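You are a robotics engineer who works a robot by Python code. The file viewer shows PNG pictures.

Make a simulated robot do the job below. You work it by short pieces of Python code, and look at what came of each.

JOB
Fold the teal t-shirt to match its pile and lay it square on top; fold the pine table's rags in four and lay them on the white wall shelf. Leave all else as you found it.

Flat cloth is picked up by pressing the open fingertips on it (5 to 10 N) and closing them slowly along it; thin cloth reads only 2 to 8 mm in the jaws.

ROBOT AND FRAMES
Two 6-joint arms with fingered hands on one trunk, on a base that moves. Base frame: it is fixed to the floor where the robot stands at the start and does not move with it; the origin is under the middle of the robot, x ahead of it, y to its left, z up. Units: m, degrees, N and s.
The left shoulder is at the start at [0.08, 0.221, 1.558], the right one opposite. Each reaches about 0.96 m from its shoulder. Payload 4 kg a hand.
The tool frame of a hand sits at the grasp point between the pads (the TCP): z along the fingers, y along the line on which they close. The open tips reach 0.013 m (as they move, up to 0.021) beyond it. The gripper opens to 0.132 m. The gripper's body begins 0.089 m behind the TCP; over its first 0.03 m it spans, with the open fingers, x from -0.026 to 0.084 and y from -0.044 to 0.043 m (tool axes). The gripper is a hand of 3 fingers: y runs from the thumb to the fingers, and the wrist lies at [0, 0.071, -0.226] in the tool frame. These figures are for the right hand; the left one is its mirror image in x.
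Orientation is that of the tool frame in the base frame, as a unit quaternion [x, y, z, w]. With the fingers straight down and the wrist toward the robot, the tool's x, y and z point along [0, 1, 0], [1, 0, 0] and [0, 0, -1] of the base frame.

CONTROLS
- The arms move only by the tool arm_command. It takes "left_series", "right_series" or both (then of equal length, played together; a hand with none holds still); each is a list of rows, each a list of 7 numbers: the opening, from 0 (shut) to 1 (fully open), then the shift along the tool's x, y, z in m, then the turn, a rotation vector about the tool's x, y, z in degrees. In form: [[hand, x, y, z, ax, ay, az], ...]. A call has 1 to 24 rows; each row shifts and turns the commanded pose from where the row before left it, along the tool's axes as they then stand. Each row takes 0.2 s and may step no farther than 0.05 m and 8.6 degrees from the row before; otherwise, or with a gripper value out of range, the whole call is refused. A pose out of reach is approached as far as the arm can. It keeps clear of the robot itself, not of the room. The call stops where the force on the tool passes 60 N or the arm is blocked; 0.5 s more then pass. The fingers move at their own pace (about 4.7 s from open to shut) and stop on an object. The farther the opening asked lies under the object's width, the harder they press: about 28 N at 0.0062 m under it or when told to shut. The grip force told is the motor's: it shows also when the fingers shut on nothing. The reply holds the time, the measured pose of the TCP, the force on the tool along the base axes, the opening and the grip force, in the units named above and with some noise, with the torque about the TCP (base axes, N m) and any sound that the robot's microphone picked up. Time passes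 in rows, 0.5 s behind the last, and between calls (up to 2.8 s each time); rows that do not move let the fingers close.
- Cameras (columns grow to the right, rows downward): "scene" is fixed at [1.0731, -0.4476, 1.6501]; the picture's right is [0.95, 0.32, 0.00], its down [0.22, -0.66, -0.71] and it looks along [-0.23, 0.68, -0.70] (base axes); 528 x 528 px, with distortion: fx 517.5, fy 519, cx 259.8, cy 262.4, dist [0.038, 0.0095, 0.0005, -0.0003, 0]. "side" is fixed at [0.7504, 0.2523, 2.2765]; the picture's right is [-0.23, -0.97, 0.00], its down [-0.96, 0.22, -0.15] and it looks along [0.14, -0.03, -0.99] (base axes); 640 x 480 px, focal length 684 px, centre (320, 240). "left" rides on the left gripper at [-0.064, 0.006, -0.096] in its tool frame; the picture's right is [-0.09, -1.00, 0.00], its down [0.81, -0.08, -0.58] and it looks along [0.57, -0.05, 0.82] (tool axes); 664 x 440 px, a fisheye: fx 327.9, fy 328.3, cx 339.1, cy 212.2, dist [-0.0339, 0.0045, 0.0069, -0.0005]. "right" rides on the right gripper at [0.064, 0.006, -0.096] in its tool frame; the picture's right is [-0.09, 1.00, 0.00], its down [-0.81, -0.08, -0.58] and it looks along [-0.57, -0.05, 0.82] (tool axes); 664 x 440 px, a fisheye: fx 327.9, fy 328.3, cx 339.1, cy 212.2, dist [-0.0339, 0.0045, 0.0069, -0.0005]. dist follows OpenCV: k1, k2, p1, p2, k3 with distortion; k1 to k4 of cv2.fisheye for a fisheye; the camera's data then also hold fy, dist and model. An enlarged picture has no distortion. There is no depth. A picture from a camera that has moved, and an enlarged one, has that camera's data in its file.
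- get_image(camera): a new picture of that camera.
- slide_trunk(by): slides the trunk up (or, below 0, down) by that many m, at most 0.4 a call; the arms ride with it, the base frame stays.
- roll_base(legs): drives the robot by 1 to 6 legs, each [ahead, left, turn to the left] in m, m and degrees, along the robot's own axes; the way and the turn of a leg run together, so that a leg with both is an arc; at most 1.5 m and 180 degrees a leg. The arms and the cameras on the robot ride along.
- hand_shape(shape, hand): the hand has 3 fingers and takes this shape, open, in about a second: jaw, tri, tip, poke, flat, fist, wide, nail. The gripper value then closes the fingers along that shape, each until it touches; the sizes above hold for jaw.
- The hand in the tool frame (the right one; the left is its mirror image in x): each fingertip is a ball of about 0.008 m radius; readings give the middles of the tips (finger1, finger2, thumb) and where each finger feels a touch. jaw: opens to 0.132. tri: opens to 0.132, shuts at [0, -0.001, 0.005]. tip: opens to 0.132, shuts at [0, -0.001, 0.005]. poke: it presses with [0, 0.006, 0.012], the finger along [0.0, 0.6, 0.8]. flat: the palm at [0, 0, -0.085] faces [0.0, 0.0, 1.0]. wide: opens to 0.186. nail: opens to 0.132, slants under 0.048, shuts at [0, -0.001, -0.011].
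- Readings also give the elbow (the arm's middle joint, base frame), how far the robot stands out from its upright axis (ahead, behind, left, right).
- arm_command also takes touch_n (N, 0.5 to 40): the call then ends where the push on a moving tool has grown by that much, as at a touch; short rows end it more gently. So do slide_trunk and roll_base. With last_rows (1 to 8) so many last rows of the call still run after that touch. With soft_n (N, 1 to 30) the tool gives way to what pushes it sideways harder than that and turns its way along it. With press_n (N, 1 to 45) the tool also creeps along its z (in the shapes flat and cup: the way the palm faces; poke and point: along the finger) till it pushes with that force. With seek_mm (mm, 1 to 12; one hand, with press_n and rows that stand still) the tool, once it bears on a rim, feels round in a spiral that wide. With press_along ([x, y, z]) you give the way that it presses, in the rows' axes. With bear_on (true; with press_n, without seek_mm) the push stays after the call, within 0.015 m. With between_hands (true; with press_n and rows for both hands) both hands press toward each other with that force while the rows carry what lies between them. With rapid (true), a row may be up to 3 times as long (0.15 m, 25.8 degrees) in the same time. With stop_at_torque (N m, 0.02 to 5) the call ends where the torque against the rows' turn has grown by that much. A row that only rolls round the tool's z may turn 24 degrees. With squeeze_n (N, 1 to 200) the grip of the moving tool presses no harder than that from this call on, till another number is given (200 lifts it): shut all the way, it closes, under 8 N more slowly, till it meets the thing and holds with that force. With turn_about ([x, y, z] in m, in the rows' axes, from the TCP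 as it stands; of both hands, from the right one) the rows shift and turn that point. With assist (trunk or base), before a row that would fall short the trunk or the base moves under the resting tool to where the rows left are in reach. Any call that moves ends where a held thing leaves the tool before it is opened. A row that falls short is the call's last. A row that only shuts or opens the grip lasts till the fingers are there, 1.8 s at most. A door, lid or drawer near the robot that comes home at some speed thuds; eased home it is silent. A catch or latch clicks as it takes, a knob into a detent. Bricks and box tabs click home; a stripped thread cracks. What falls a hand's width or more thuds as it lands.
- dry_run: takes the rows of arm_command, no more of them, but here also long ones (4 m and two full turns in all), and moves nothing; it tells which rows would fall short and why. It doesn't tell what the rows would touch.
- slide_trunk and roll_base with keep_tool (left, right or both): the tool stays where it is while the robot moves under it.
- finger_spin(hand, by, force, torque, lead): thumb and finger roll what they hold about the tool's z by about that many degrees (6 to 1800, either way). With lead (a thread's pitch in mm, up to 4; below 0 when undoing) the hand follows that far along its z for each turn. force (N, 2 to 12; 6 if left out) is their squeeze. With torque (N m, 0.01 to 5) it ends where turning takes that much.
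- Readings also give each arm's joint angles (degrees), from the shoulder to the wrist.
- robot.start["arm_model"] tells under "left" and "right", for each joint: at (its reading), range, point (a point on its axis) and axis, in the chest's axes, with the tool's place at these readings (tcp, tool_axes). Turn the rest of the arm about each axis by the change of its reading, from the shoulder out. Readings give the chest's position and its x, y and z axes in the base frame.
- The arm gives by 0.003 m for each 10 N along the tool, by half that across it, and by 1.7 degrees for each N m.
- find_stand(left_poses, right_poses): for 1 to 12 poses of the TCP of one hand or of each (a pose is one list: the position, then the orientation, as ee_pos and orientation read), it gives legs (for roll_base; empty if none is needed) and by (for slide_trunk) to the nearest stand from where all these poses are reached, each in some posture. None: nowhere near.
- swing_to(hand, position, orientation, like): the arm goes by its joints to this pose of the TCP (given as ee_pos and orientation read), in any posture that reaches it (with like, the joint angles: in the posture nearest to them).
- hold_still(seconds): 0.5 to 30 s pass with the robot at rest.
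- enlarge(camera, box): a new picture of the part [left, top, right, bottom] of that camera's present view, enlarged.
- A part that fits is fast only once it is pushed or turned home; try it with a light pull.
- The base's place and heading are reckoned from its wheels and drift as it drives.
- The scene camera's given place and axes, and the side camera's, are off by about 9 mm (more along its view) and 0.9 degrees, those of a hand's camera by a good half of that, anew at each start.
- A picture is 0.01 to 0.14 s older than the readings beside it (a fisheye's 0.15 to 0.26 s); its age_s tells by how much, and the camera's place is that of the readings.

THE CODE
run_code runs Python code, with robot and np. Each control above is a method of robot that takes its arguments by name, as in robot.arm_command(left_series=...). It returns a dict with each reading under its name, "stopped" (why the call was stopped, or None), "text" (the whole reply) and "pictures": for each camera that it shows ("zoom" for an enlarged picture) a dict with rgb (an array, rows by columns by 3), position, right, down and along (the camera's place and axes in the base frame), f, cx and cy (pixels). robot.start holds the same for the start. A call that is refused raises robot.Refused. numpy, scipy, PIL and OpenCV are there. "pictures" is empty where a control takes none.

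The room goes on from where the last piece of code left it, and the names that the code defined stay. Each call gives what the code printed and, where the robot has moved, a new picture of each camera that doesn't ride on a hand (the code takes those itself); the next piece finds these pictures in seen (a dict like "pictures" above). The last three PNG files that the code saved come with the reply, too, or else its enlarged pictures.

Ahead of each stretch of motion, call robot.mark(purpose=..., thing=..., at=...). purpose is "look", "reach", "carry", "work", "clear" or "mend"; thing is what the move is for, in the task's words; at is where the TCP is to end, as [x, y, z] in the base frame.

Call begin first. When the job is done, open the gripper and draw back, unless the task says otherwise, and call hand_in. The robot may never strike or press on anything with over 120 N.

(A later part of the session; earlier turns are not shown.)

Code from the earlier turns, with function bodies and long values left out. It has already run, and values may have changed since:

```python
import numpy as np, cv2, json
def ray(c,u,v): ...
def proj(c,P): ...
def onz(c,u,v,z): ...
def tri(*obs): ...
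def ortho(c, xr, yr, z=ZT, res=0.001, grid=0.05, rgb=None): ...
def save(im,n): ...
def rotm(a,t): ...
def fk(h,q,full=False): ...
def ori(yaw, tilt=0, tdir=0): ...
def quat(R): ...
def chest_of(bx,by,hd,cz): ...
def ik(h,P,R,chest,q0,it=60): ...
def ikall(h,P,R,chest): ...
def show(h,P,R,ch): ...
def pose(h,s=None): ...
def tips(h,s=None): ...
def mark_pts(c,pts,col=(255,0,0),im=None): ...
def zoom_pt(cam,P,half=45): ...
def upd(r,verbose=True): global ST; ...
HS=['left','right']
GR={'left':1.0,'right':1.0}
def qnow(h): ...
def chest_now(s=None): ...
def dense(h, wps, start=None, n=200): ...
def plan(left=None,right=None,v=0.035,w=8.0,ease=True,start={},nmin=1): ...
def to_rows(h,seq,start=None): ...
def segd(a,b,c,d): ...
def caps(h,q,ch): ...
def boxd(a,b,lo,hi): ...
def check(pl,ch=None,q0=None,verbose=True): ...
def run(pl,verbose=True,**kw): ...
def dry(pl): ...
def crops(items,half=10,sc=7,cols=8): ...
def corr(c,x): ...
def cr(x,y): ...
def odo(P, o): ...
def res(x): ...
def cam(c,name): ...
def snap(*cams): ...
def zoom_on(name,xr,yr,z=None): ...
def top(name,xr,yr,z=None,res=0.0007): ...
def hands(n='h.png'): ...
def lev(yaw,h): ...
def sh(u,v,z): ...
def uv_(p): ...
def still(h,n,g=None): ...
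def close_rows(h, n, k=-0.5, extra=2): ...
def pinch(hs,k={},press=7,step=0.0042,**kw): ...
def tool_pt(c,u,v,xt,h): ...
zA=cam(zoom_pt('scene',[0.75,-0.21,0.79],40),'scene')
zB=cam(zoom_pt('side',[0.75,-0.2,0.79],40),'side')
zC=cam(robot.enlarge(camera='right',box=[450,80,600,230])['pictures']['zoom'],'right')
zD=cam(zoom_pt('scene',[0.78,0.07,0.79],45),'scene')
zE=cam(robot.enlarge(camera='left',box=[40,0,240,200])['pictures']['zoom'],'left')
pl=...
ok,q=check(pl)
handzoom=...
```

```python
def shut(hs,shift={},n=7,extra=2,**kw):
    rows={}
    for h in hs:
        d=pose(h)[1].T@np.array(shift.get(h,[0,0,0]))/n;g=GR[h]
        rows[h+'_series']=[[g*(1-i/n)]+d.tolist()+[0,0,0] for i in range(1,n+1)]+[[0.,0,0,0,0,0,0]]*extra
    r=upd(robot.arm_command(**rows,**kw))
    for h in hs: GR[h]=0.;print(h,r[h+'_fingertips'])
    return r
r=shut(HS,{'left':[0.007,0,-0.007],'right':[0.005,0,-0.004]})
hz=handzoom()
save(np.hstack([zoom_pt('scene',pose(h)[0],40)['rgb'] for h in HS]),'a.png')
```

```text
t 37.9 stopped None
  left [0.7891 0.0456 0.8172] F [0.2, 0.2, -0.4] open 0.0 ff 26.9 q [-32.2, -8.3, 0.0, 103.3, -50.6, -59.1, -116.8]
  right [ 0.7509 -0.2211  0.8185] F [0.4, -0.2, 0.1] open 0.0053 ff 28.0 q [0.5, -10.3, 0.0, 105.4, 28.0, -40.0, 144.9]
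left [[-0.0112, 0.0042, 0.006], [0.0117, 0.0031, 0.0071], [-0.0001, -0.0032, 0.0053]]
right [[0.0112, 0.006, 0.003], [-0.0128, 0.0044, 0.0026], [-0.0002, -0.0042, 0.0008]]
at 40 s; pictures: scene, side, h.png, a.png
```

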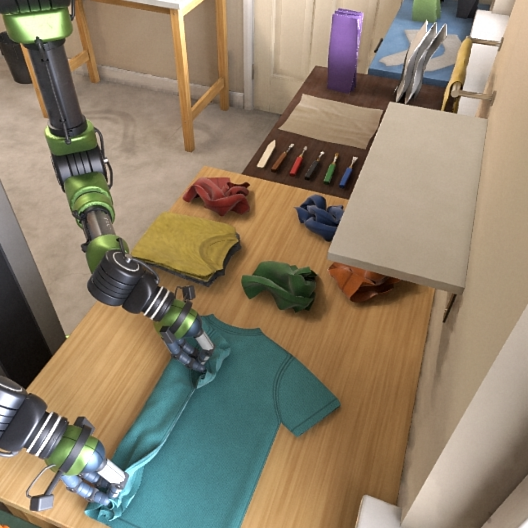

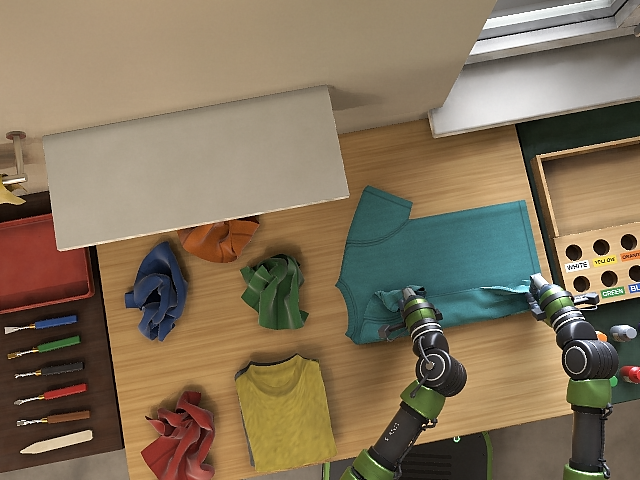

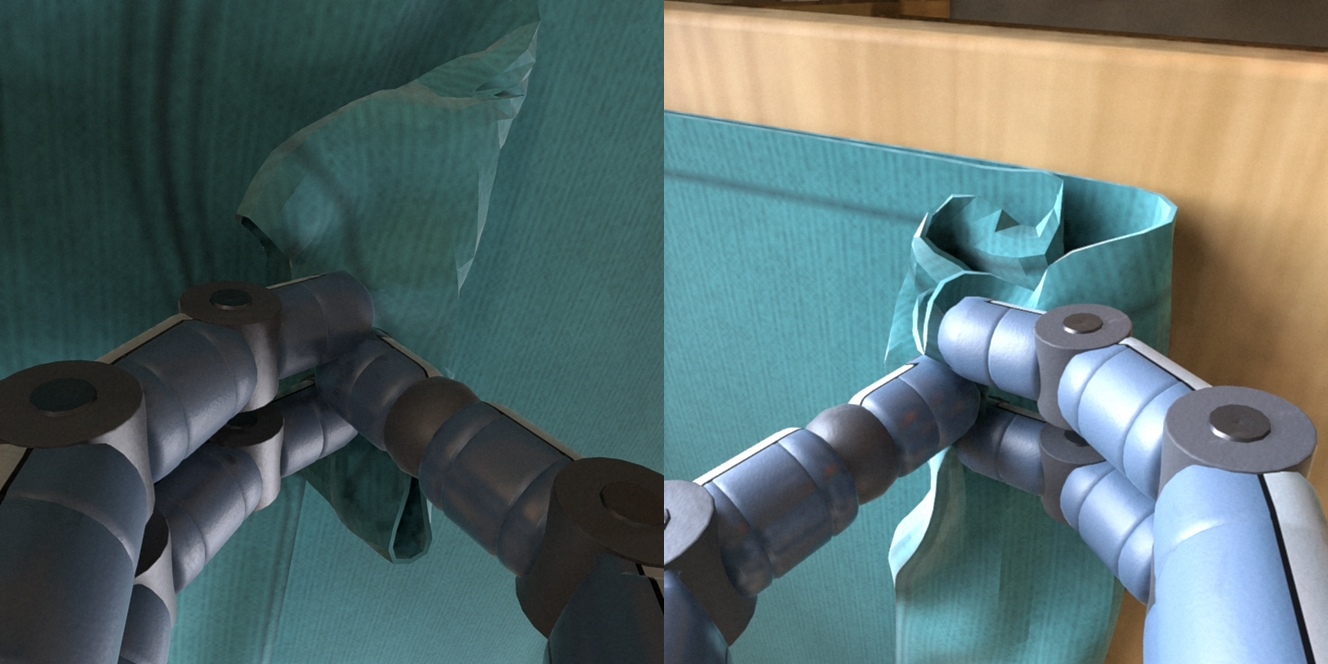

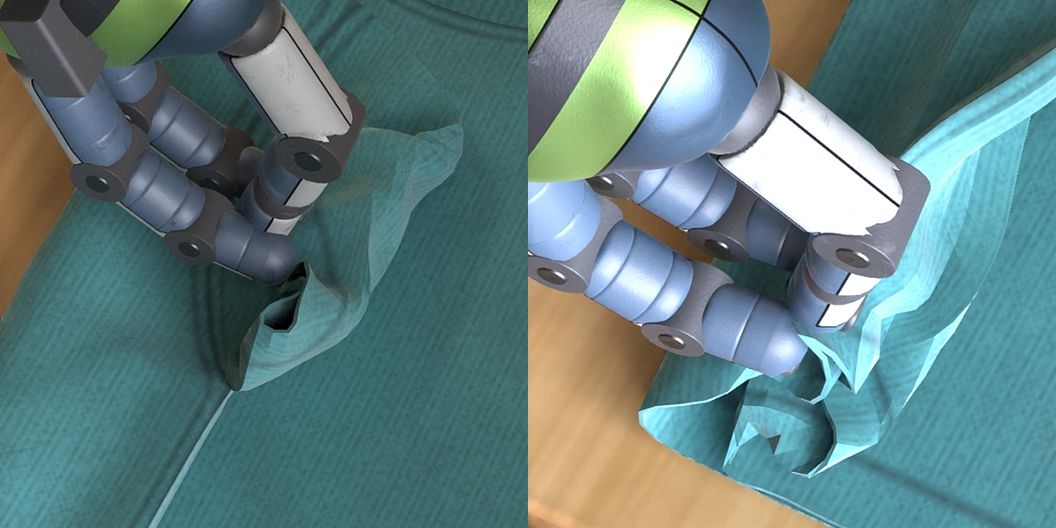

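```python
pl=plan(left=[([0.815,0.036,0.808],ori(-178,10,0)),([0.875,0.028,0.804],ori(-178,5,0))],right=[([0.748,-0.221,0.85],ori(-174,10,0)),([0.744,-0.221,0.884],ori(-174,0,0))],v=0.012,w=5)
ok,q=check(pl)
if ok:
    r=run(pl)
    hands()
    save(np.hstack([zoom_pt('scene',pose(h)[0]-[0.03,0,0.03],55)['rgb'] for h in HS]),'a.png')
```

```text
rows 10 bad [] 0 margin {'left': (37, 5, 8), 'right': (11, 5, 8)} dq {'left': 5, 'right': 6} arms (np.float64(0.141), 'wrist', 'palm', 9) env (np.float64(0.097), 'L', 'palm', 'table', 5) qend {'left': [-20, 10, 85, -30, -61, -135], 'right': [-2, 2, 110, 13, -74, 161]}
t 44.6 stopped None
  left [0.8753 0.0275 0.8041] F [0.2, 0.3, -1.1] open 0.0 ff 19.9 q [-20.0, 9.2, 0.0, 86.7, -29.4, -60.9, -135.7]
  right [ 0.7436 -0.2203  0.8841] F [-0.6, -0.2, -0.1] open 0.0053 ff 28.4 q [-2.2, 1.2, 0.0, 111.1, 13.2, -74.0, 160.9]
  >> ["left joints allow a turn about the tool's z of: [20.0, -100.0]", "right joints allow a turn about the tool's z of: [10.0, -80.0]"]
at 47 s; pictures: scene, side, h.png, a.png
```

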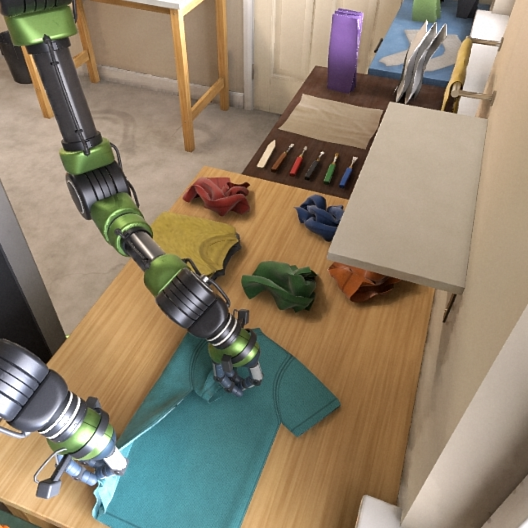

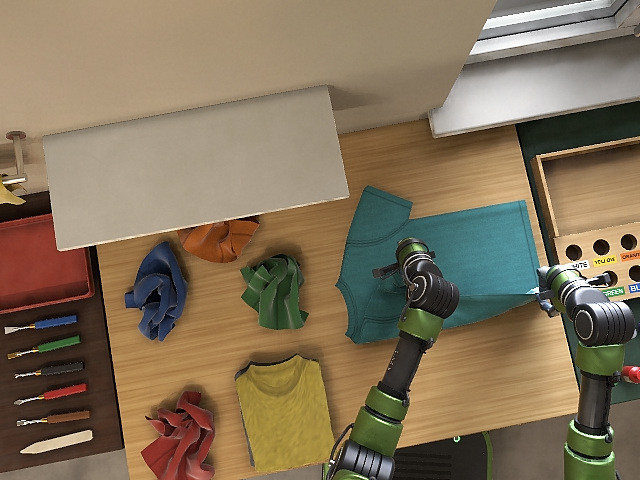

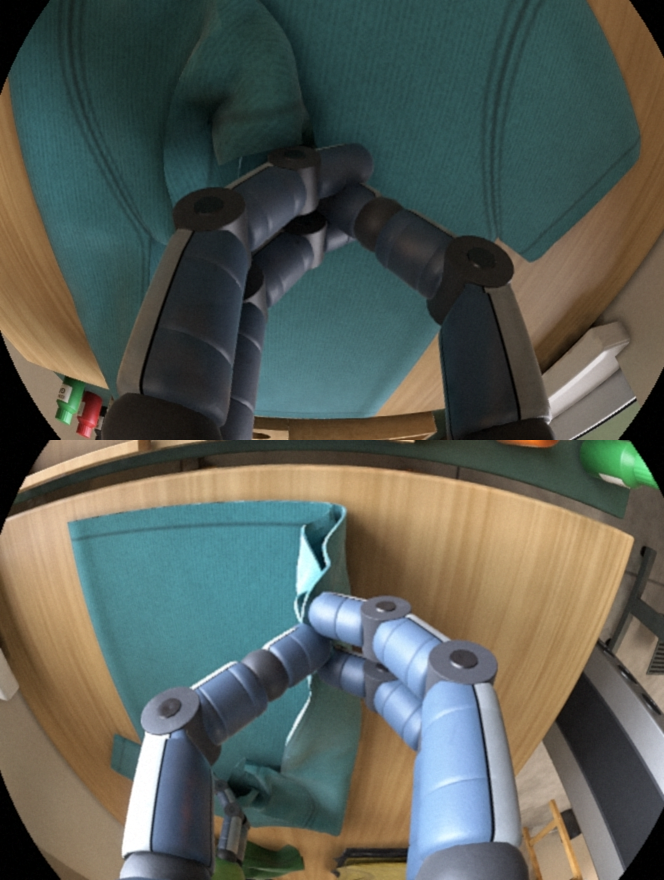

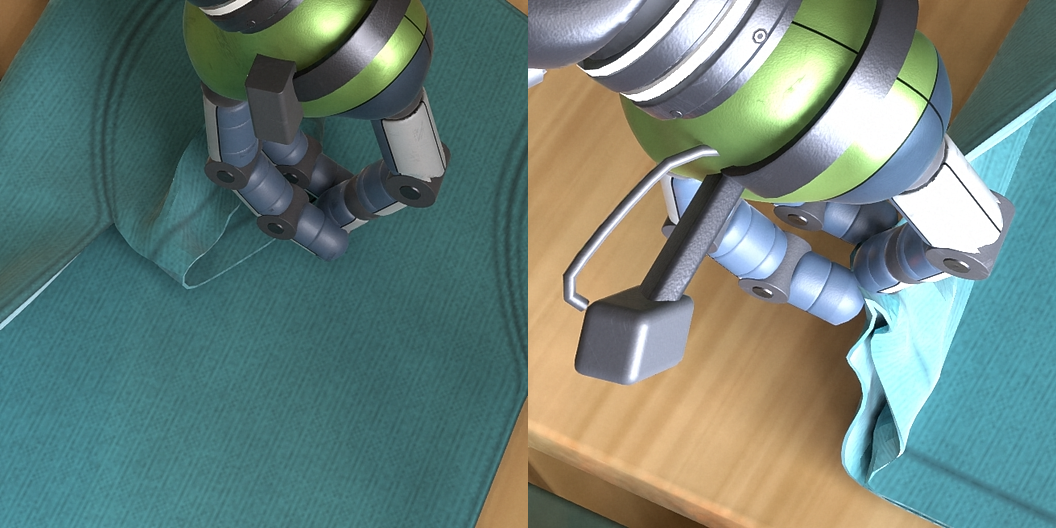

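```python
zR=cam(robot.enlarge(camera='right',box=[200,290,360,420])['pictures']['zoom'],'right')
zL=cam(robot.enlarge(camera='left',box=[110,0,370,260])['pictures']['zoom'],'left')
save(np.hstack([zR['rgb'],zL['rgb']]),'b.png')
pl=plan(right=[([0.724,-0.222,0.856],ori(-174,5,180)),([0.745,-0.223,0.83],ori(-174,20,180)),([0.772,-0.224,0.804],ori(-173,38,180))],v=0.014,w=6)
ok,q=check(pl)
if ok:
    r=run(pl)
    hands()
    save(top('side',(0.65,1.0),(-0.3,0.22),res=0.0006),'a.png')
```

```text
rows 10 bad [] 0 margin {'right': (8, 5, 6)} dq {'right': 10} arms (np.float64(0.128), 'wrist', 'wrist', 6) env (np.float64(0.073), 'R', 'palm', 'table', 9) qend {'right': [-6, 30, 56, 5, -85, 164]}
t 52.5 stopped None
  left [0.8752 0.0276 0.804 ] F [-0.1, 0.4, -0.9] open 0.0 ff 28.2 q [-20.1, 9.1, 0.0, 86.9, -29.5, -60.9, -135.6]
  right [ 0.7724 -0.2247  0.8037] F [-1.5, 0.3, 0.0] open 0.0053 ff 27.6 q [-6.1, 29.7, 0.0, 57.1, 4.8, -85.9, 164.5]
  >> ["right joints allow a turn about the tool's z of: [0.0, -60.0]"]
at 54 s; pictures: scene, side, b.png, h.png, a.png
```

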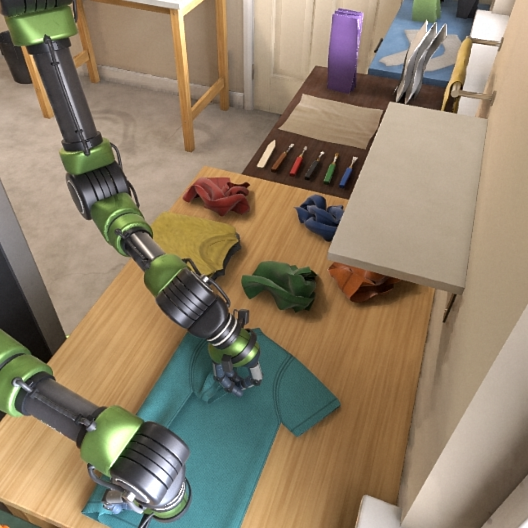

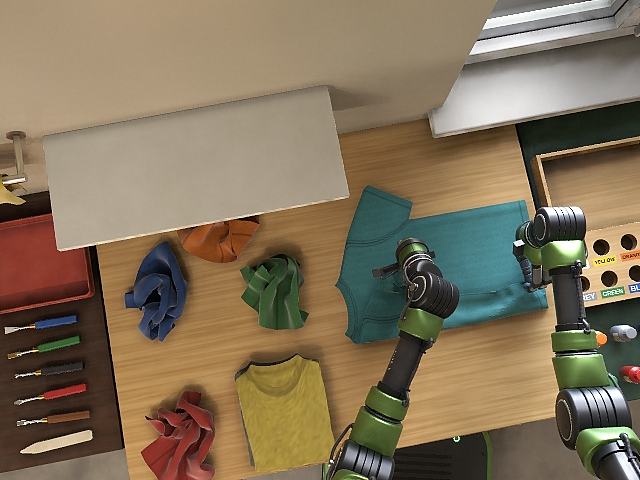

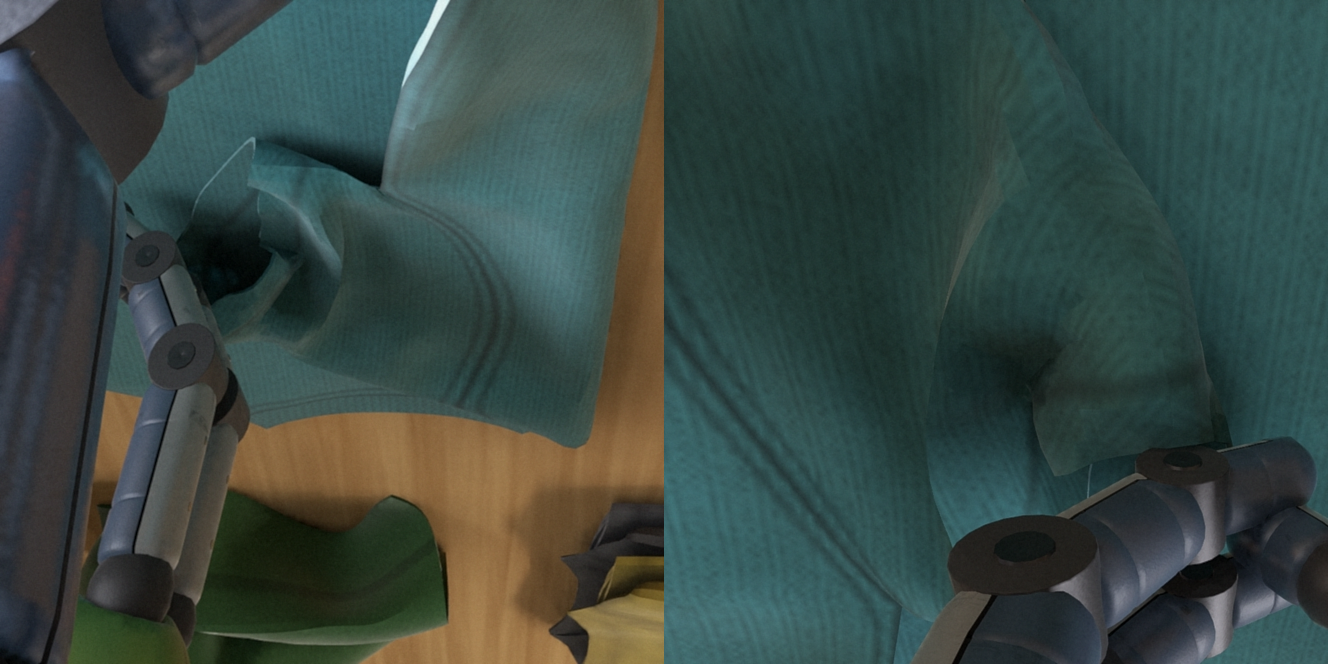

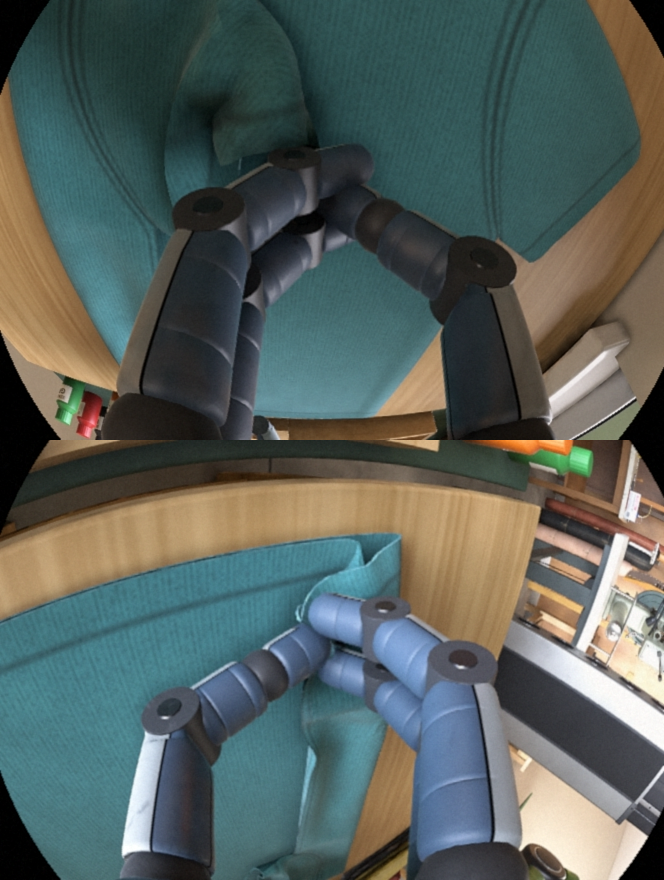

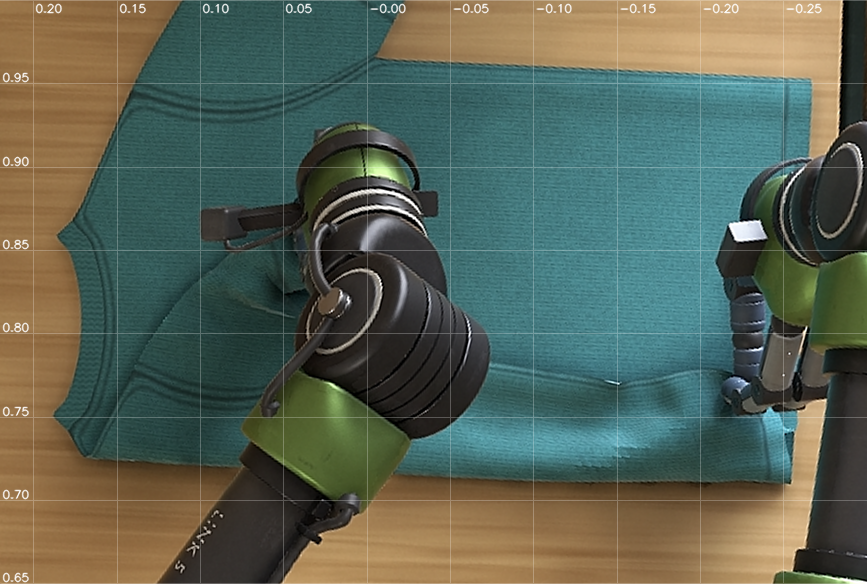

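```python
p1=plan(right=[([0.779,-0.224,0.807],ori(-173,37,180),0.022),([0.805,-0.226,0.810],ori(-173,25,180),0.022)],v=0.007,w=4,ease=False)
p1['right']=p1['right'][:1]+p1['right'];n1=len(p1['right'])
gl=np.array([1.0215,0.040,0.803]);gr=sh(0.146,0.028,0.803)
p2=plan(left=[([0.93,0.034,0.828],ori(-180,2,0),0.02),(gl+[-0.015,0,0.02],None,0.02),(gl,lev(-181,'left'),0.02)],right=[([0.87,-0.232,0.825],ori(-173,10,180),0.02),(gr+[-0.012,0,0.016],ori(-173,2,180),0.02),(gr,lev(-173,'right'),0.02)],v=0.022,w=6,start={'right':p1['right'][-1][:2]})
pl={'left':[pose('left')+(0.02/0.132,)]*n1+p2['left'],'right':p1['right']+p2['right']}
ok,q=check(pl)
if ok:
    robot.mark(purpose='reach',thing='teal t-shirt',at=gl.tolist())
    r=run(pl)
    hands()
    save(top('scene',(0.65,1.1),(-0.3,0.22),res=0.0006),'a.png')
    save(top('side',(0.65,1.1),(-0.3,0.22),res=0.0006),'b.png')
```

```text
rows 17 bad [] 0 margin {'left': (24, 5, 15), 'right': (8, 5, 0)} dq {'left': 8, 'right': 5} arms (np.float64(0.132), 'wrist', 'fore', 0) env (np.float64(0.032), 'L', 'wrist', 'shelf', 16) qend {'left': [-9, 36, 48, -20, -49, -148], 'right': [-5, 33, 52, 15, -48, 156]}
t 58.5 stopped None
  left [1.022  0.0399 0.8036] F [-0.5, 0.4, 0.1] open 0.0194 ff 0.1 q [-9.1, 34.5, 0.0, 50.0, -20.1, -49.8, -147.6]
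  right [ 0.934  -0.2379  0.8034] F [-0.6, -0.2, -0.1] open 0.0209 ff 0.0 q [-5.2, 32.3, 0.0, 53.8, 14.4, -49.6, 156.5]
  >> ["left joints allow a turn about the tool's z of: [10.0, -40.0]", "right joints allow a turn about the tool's z of: [10.0, -60.0]"]
at 59 s; pictures: scene, side, h.png, a.png, b.png
```

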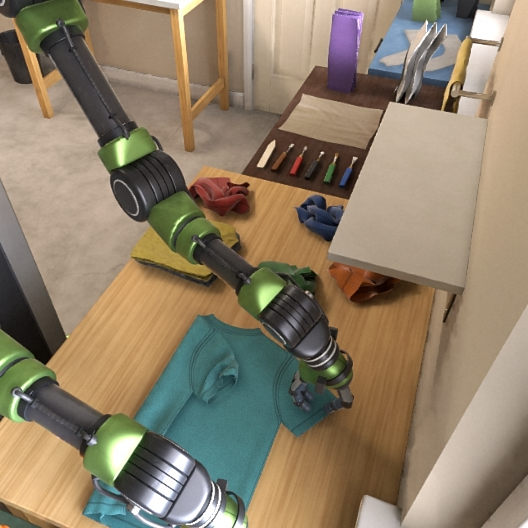

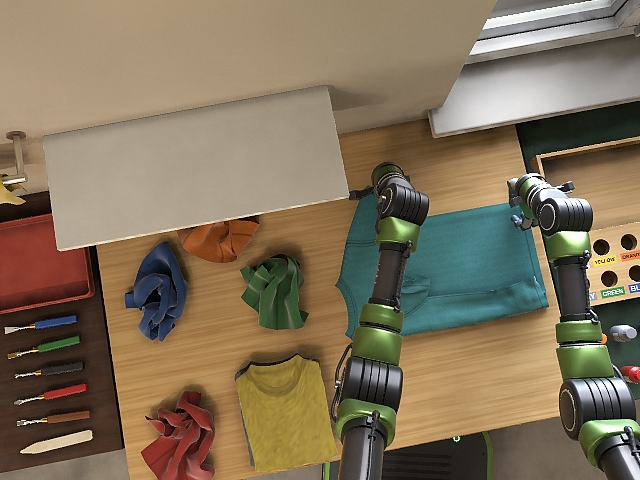

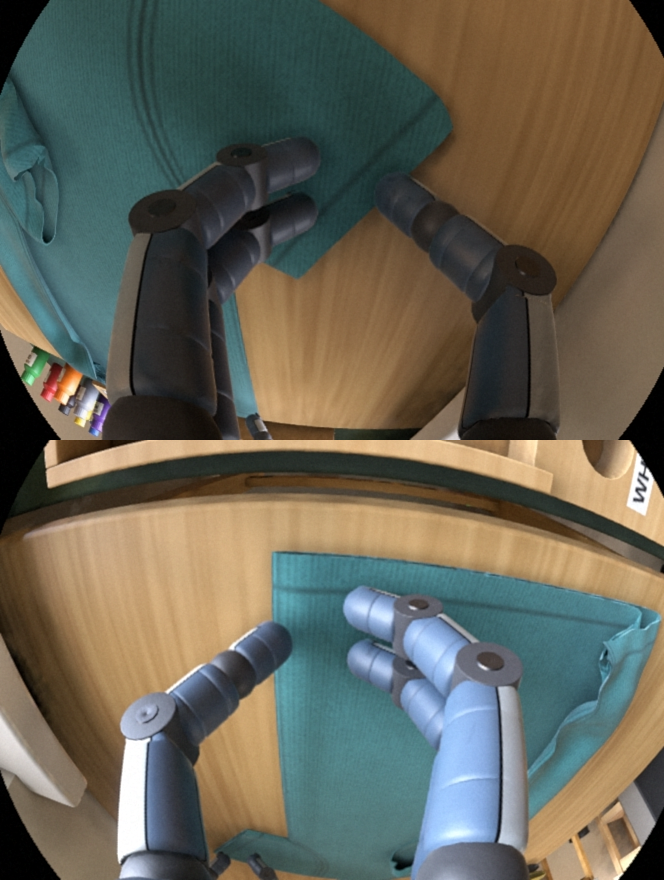

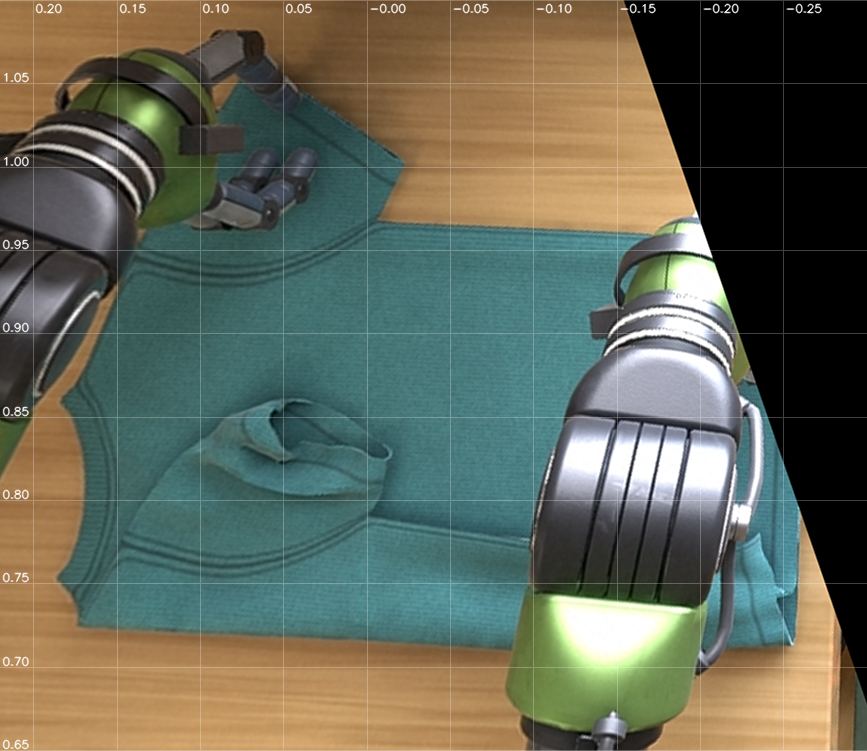

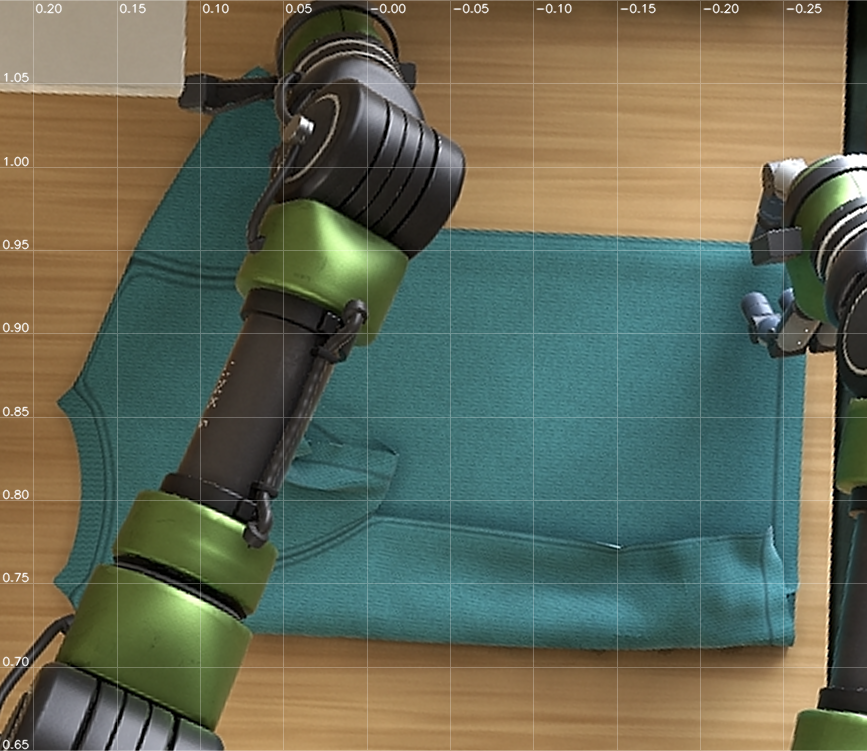

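```python
def pinch(hs,k={},press=7,step=0.004,pre=5,extra=3,**kw):
    n=int(np.ceil(max(GR[h] for h in hs)*0.132/step));n=min(n,24-pre-extra)
    r=upd(robot.arm_command(**{h+'_series':still(h,pre)+close_rows(h,n,k.get(h,0),extra) for h in hs},press_n=press,**kw))
    for h in hs: GR[h]=0.;print(h,r[h+'_fingertips'])
    return r
robot.mark(purpose='work',thing='teal t-shirt',at=[1.022,0.04,0.795])
r=pinch(HS)
hz=handzoom()
save(top('side',(0.65,1.1),(-0.3,0.22),res=0.0006),'b.png')
```

```text
t 62.4 stopped None
  left [1.0217 0.0398 0.7921] F [-1.4, 0.4, 6.4] open 0.0046 ff 28.0 q [-9.0, 35.6, 0.0, 46.0, -20.7, -47.1, -146.5]
  right [ 0.9338 -0.2373  0.7928] F [-1.0, -0.6, 7.2] open 0.0084 ff 27.6 q [-5.2, 33.0, 0.0, 50.6, 15.1, -47.1, 155.6]
left [[-0.012, 0.005, 0.0023], [0.0121, 0.0023, 0.0025], [-0.0001, -0.0031, -0.001]]
right [[0.0123, 0.006, 0.0021], [-0.0125, 0.0068, 0.0032], [0.0005, -0.0063, 0.0002]]
at 62 s; pictures: scene, side, h.png, b.png
```

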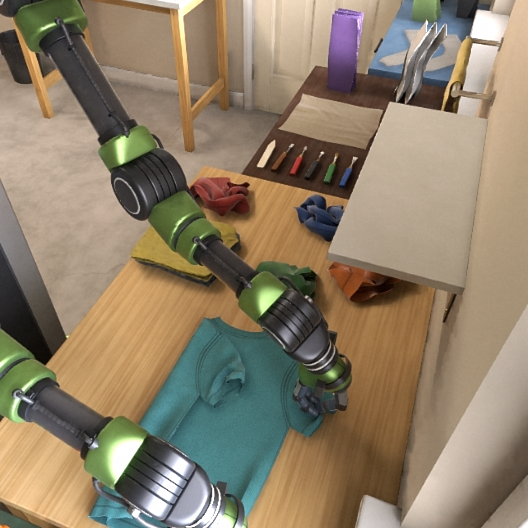

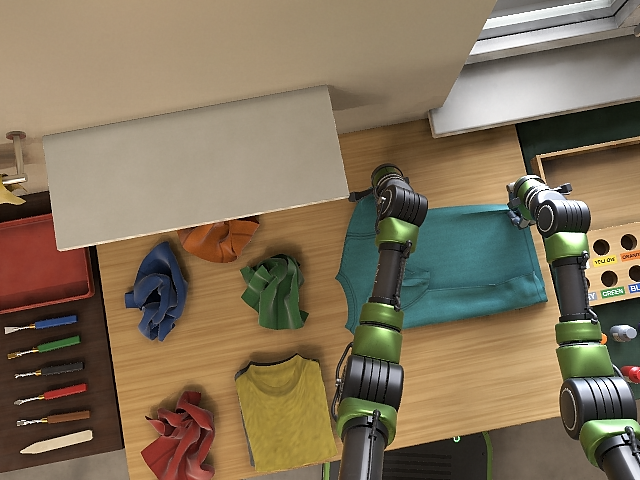

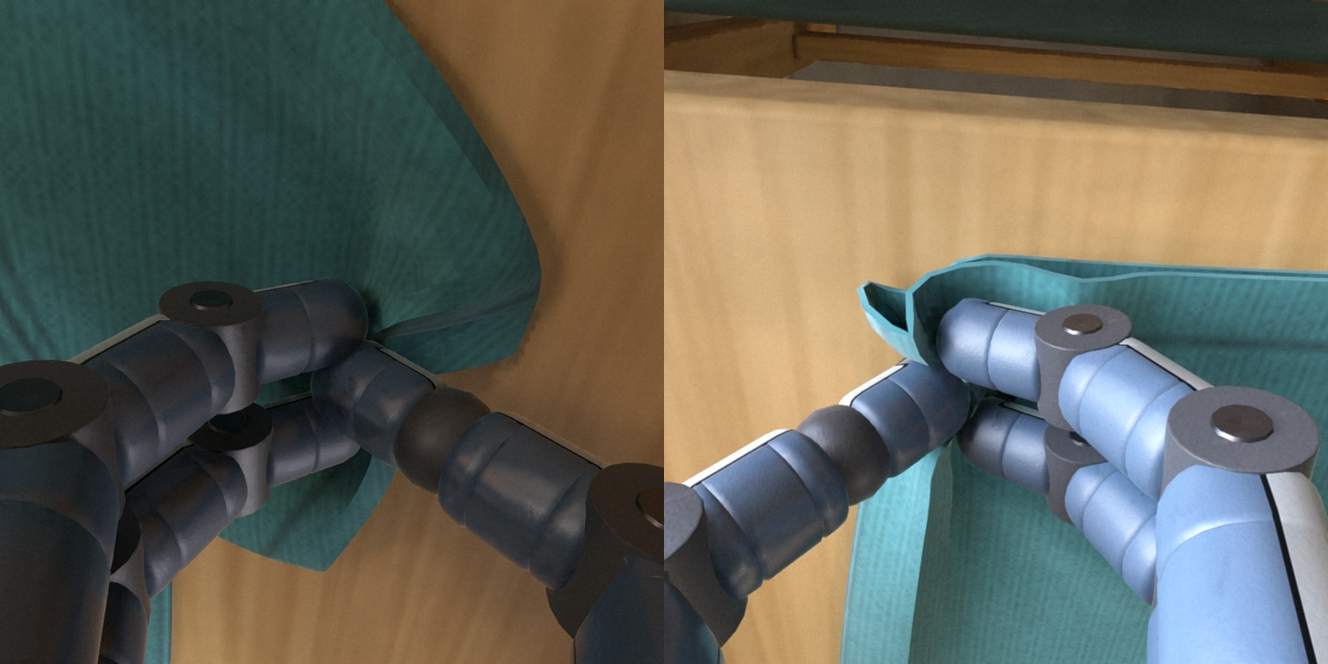

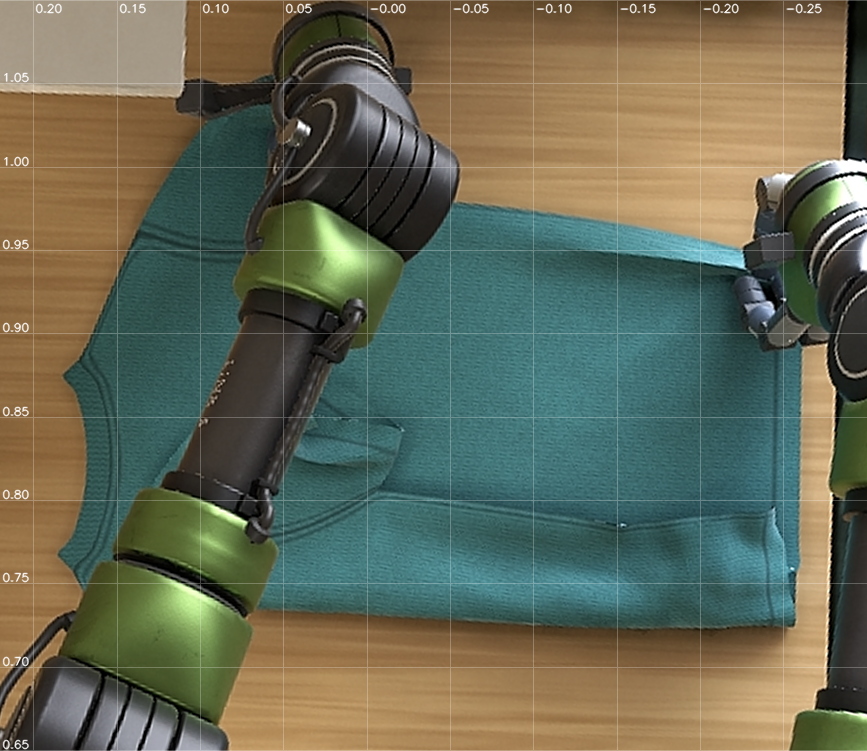

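```python
pl=plan(left=[([0.985,0.041,0.858],ori(-180,8,0)),([0.91,0.044,0.895],ori(-178,20,0)),([0.845,0.046,0.865],ori(-177,32,0)),([0.806,0.048,0.818],ori(-176,42,0))],
        right=[([0.918,-0.237,0.822],ori(-173,8,0)),([0.888,-0.236,0.842],ori(-173,20,0)),([0.874,-0.236,0.83],ori(-173,32,0)),([0.866,-0.235,0.809],ori(-173,42,0))],v=0.02,w=6)
ok,q=check(pl)
if ok:
    robot.mark(purpose='work',thing='teal t-shirt',at=[0.806,0.048,0.818])
    r=run(pl);hands()
    save(top('scene',(0.65,1.05),(-0.3,0.22),res=0.0006),'a.png')
    save(top('side',(0.65,1.05),(-0.3,0.22),res=0.0006),'b.png')
```

```text
rows 17 bad [] 0 margin {'left': (25, 5, 1), 'right': (17, 5, 0)} dq {'left': 9, 'right': 14} arms (np.float64(0.153), 'wrist', 'wrist', 6) env (np.float64(0.036), 'L', 'wrist', 'shelf', 0) qend {'left': [-38, -11, 94, -85, -56, -85], 'right': [0, 1, 81, 89, -21, 84]}
t 66.5 stopped None
  left [0.8055 0.0484 0.8148] F [1.2, 1.5, -0.5] open 0.0019 ff 28.0 q [-38.3, -11.3, 0.0, 94.2, -85.2, -56.1, -84.0]
  right [ 0.8652 -0.2357  0.8067] F [1.0, -0.3, -0.8] open 0.0076 ff 28.0 q [0.5, 0.0, 0.0, 81.6, 89.7, -20.5, 82.5]
  >> ["left joints allow a turn about the tool's z of: [40.0, -290.0]", "right joints allow a turn about the tool's z of: [20.0, -330.0]"]
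at 67 s; pictures: scene, side, h.png, a.png, b.png
```

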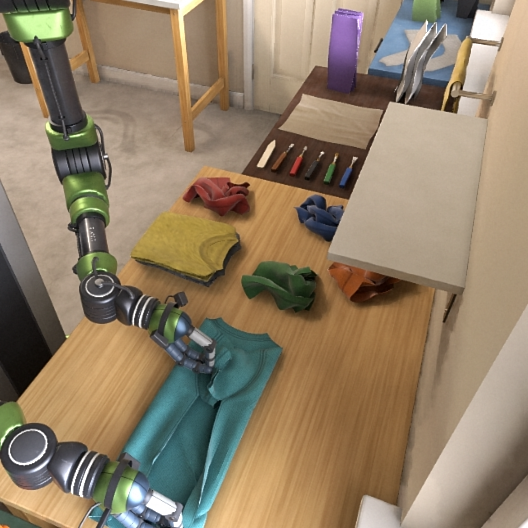

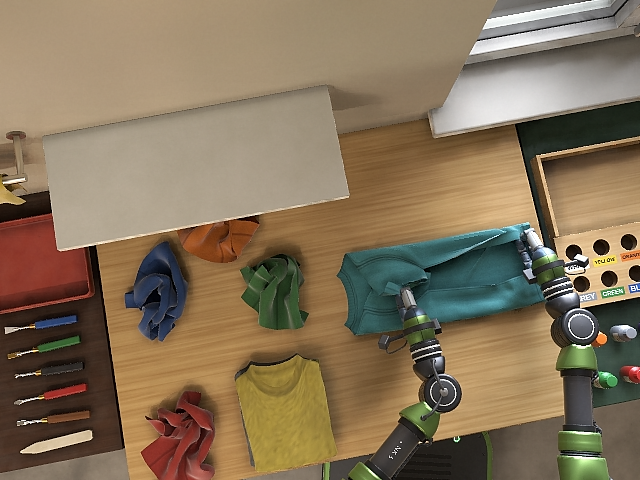

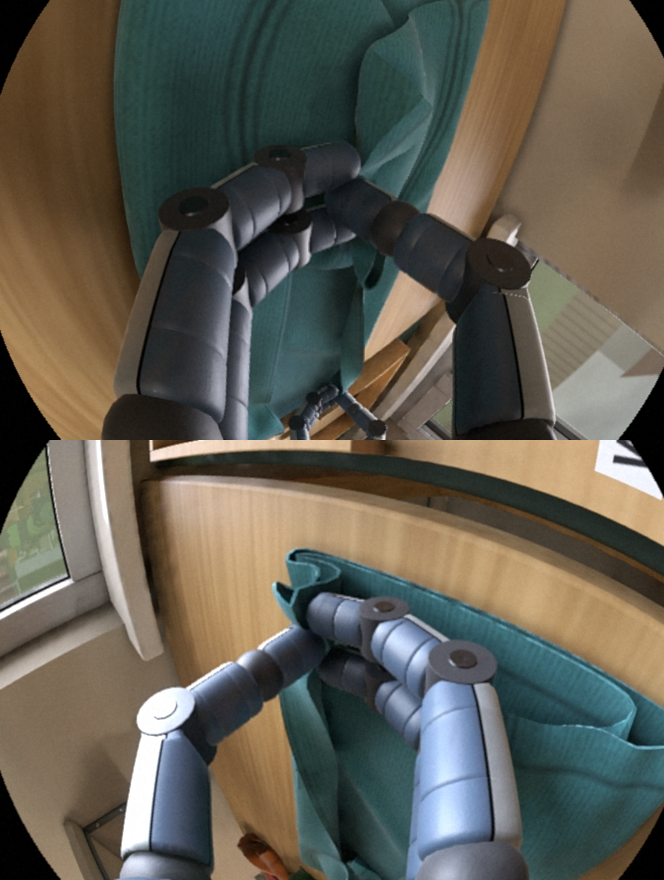

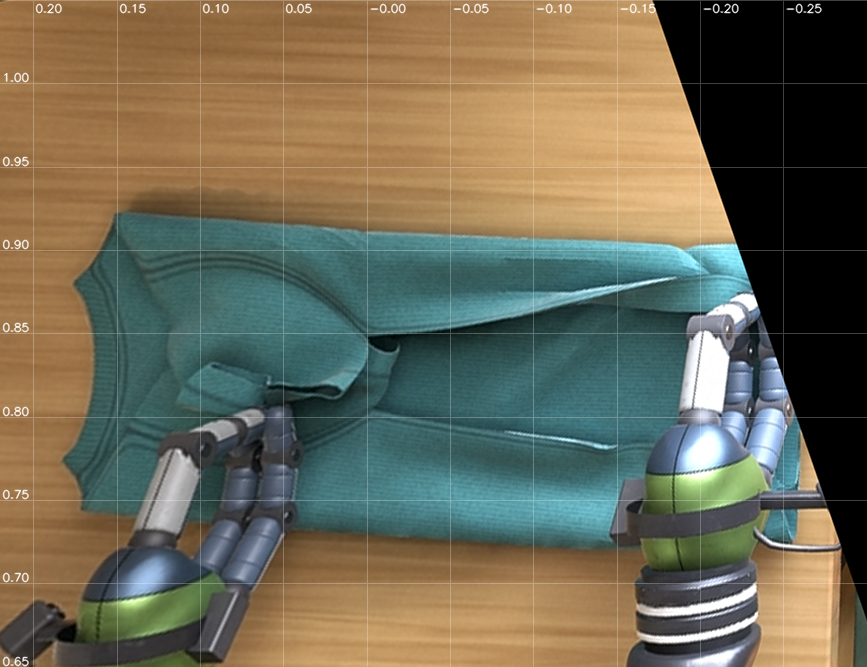

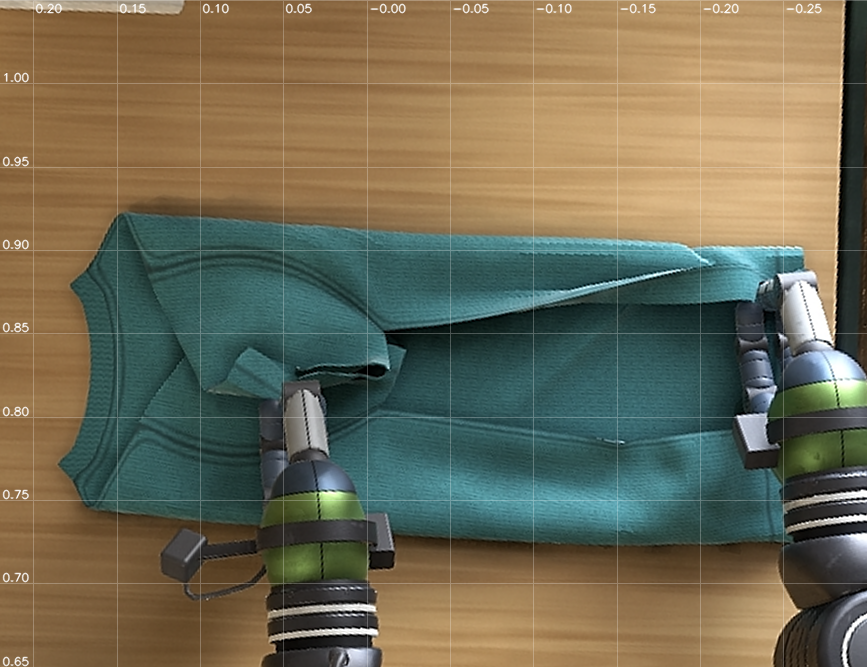

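```python
pl=plan(left=[([0.812,0.048,0.826],ori(-176,30,0),0.04),([0.826,0.048,0.83],ori(-176,6,0),0.04)],
        right=[([0.872,-0.233,0.816],ori(-173,30,0),0.04),([0.884,-0.23,0.818],ori(-173,6,0),0.04)],v=0.02,w=5,ease=False)
ok,q=check(pl)
if ok:
    robot.mark(purpose='clear',thing='teal t-shirt',at=[0.826,0.048,0.83])
    r=run(pl);hz=handzoom(box=[150,30,530,330])
    save(np.hstack([zoom_pt('scene',pose(h)[0],55)['rgb'] for h in HS]),'a.png')
```

```text
rows 8 bad [] 0 margin {'left': (38, 5, 7), 'right': (16, 5, 7)} dq {'left': 8, 'right': 21} arms (np.float64(0.149), 'wrist', 'fore', 7) env (np.float64(0.08), 'R', 'palm', 'table', 0) qend {'left': [-22, 2, 99, -31, -67, -134], 'right': [-4, 18, 76, 17, -51, 156]}
t 68.8 stopped None
  left [0.8255 0.0475 0.8307] F [0.0, 0.5, -0.4] open 0.0391 ff 0.0 q [-22.8, 1.3, 0.0, 100.5, -31.6, -67.7, -134.0]
  right [ 0.8837 -0.2298  0.818 ] F [0.0, -0.4, -0.3] open 0.0399 ff 0.0 q [-4.2, 17.5, 0.0, 77.5, 16.7, -51.5, 155.5]
  >> ["left joints allow a turn about the tool's z of: [30.0, -80.0]", "right joints allow a turn about the tool's z of: [10.0, -330.0]"]
at 69 s; pictures: scene, side, h.png, a.png
```

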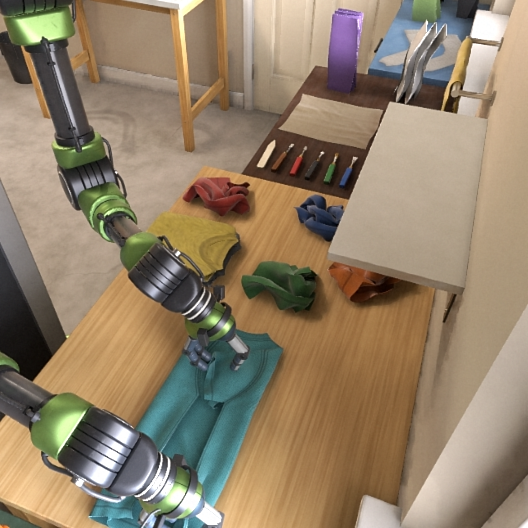

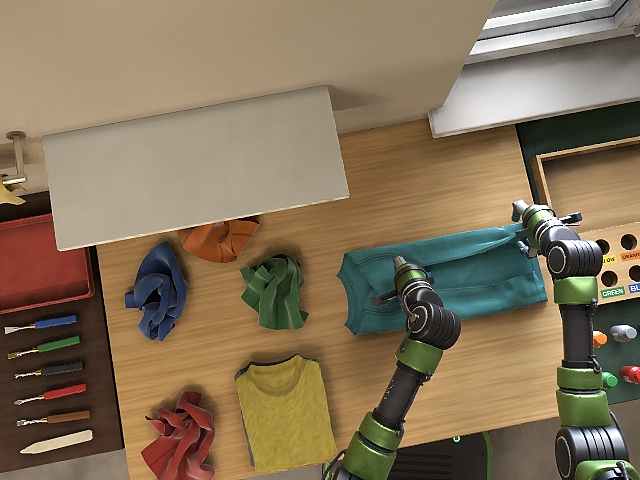

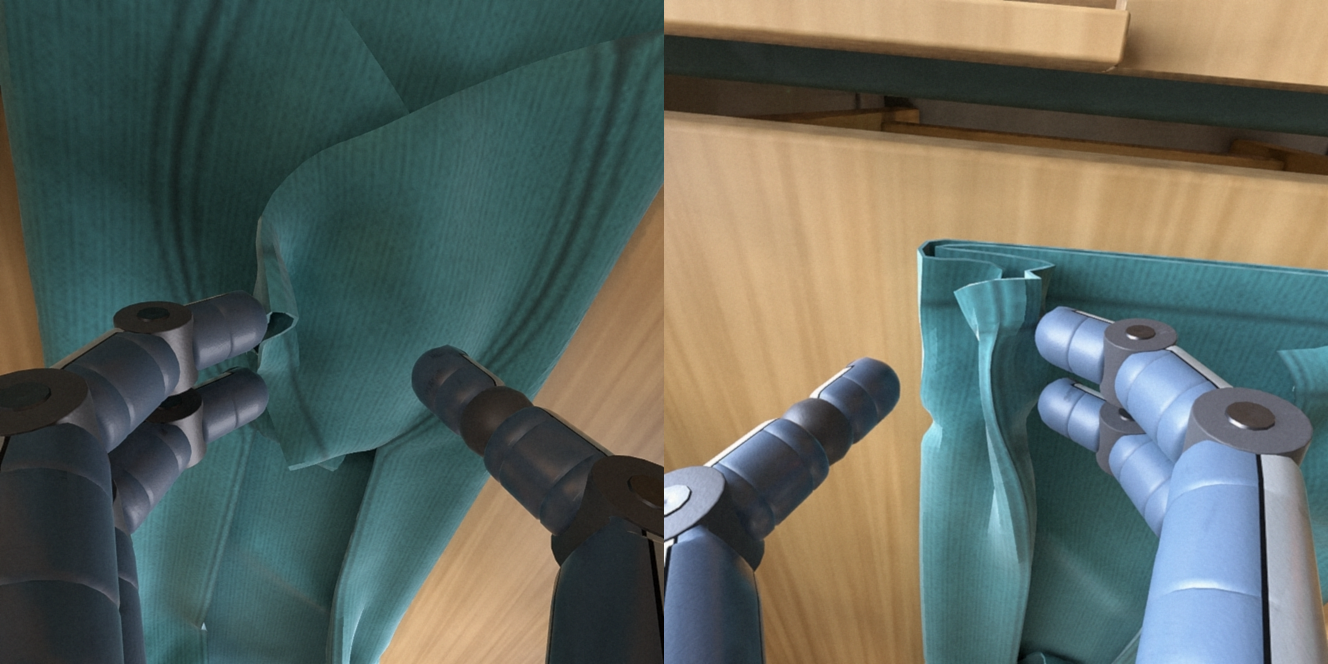

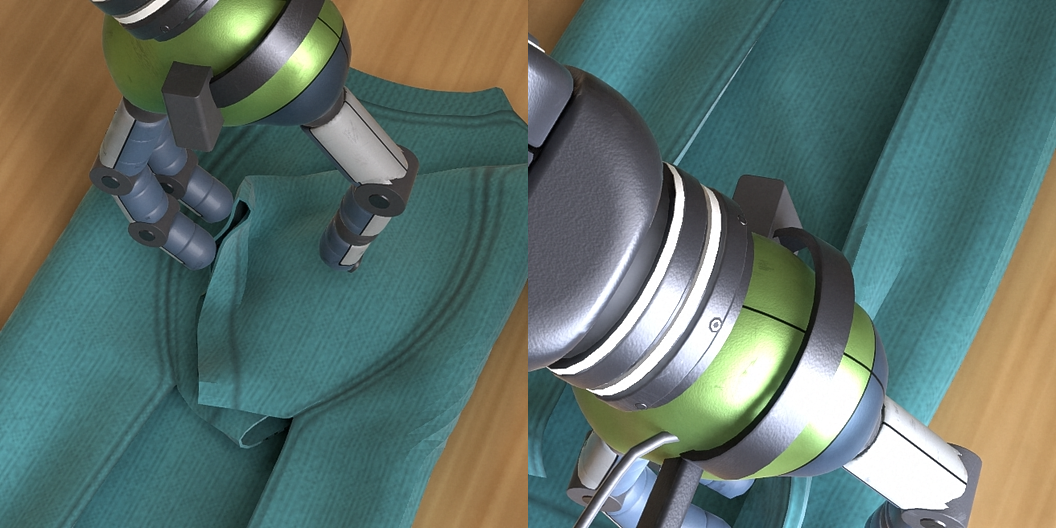

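```python
pl=plan(left=[([0.80,0.05,0.822],ori(-176,0,0)),([0.765,0.052,0.811],ori(-176,4,180)),([0.735,0.053,0.811],ori(-176,6,180)),([0.715,0.06,0.85],ori(-176,0,0))],
        right=[([0.866,-0.232,0.811],ori(-173,0,0)),([0.83,-0.232,0.805],ori(-173,4,180)),([0.805,-0.232,0.805],ori(-173,6,180)),([0.79,-0.215,0.85],ori(-173,0,0))],v=0.014,w=5)
ok,q=check(pl)
if ok:
    robot.mark(purpose='work',thing='teal t-shirt',at=[0.735,0.053,0.811])
    r=run(pl);hands()
    save(top('scene',(0.65,1.0),(-0.3,0.22),res=0.0006),'a.png')
    save(top('side',(0.65,1.0),(-0.3,0.22),res=0.0006),'b.png')
```

```text
rows 13 bad [] 0 margin {'left': (32, 2, 12), 'right': (12, 5, 10)} dq {'left': 3, 'right': 4} arms (np.float64(0.144), 'wrist', 'fore', 11) env (np.float64(0.097), 'R', 'palm', 'table', 7) qend {'left': [-31, -9, 115, -30, -80, -131], 'right': [-4, 7, 98, 13, -67, 160]}
t 71.9 stopped None
  left [0.7154 0.0607 0.849 ] F [0.8, -0.2, -1.5] open 0.0391 ff 0.1 q [-30.8, -9.1, 0.0, 115.6, -30.4, -80.1, -131.1]
  right [ 0.7902 -0.2144  0.8499] F [0.0, -0.4, 0.2] open 0.0399 ff 0.1 q [-4.4, 6.8, 0.0, 98.5, 12.7, -67.2, 160.6]
  >> ["left joints allow a turn about the tool's z of: [30.0, -50.0]", "right joints allow a turn about the tool's z of: [10.0, -90.0]"]
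at 72 s; pictures: scene, side, h.png, a.png, b.png
```

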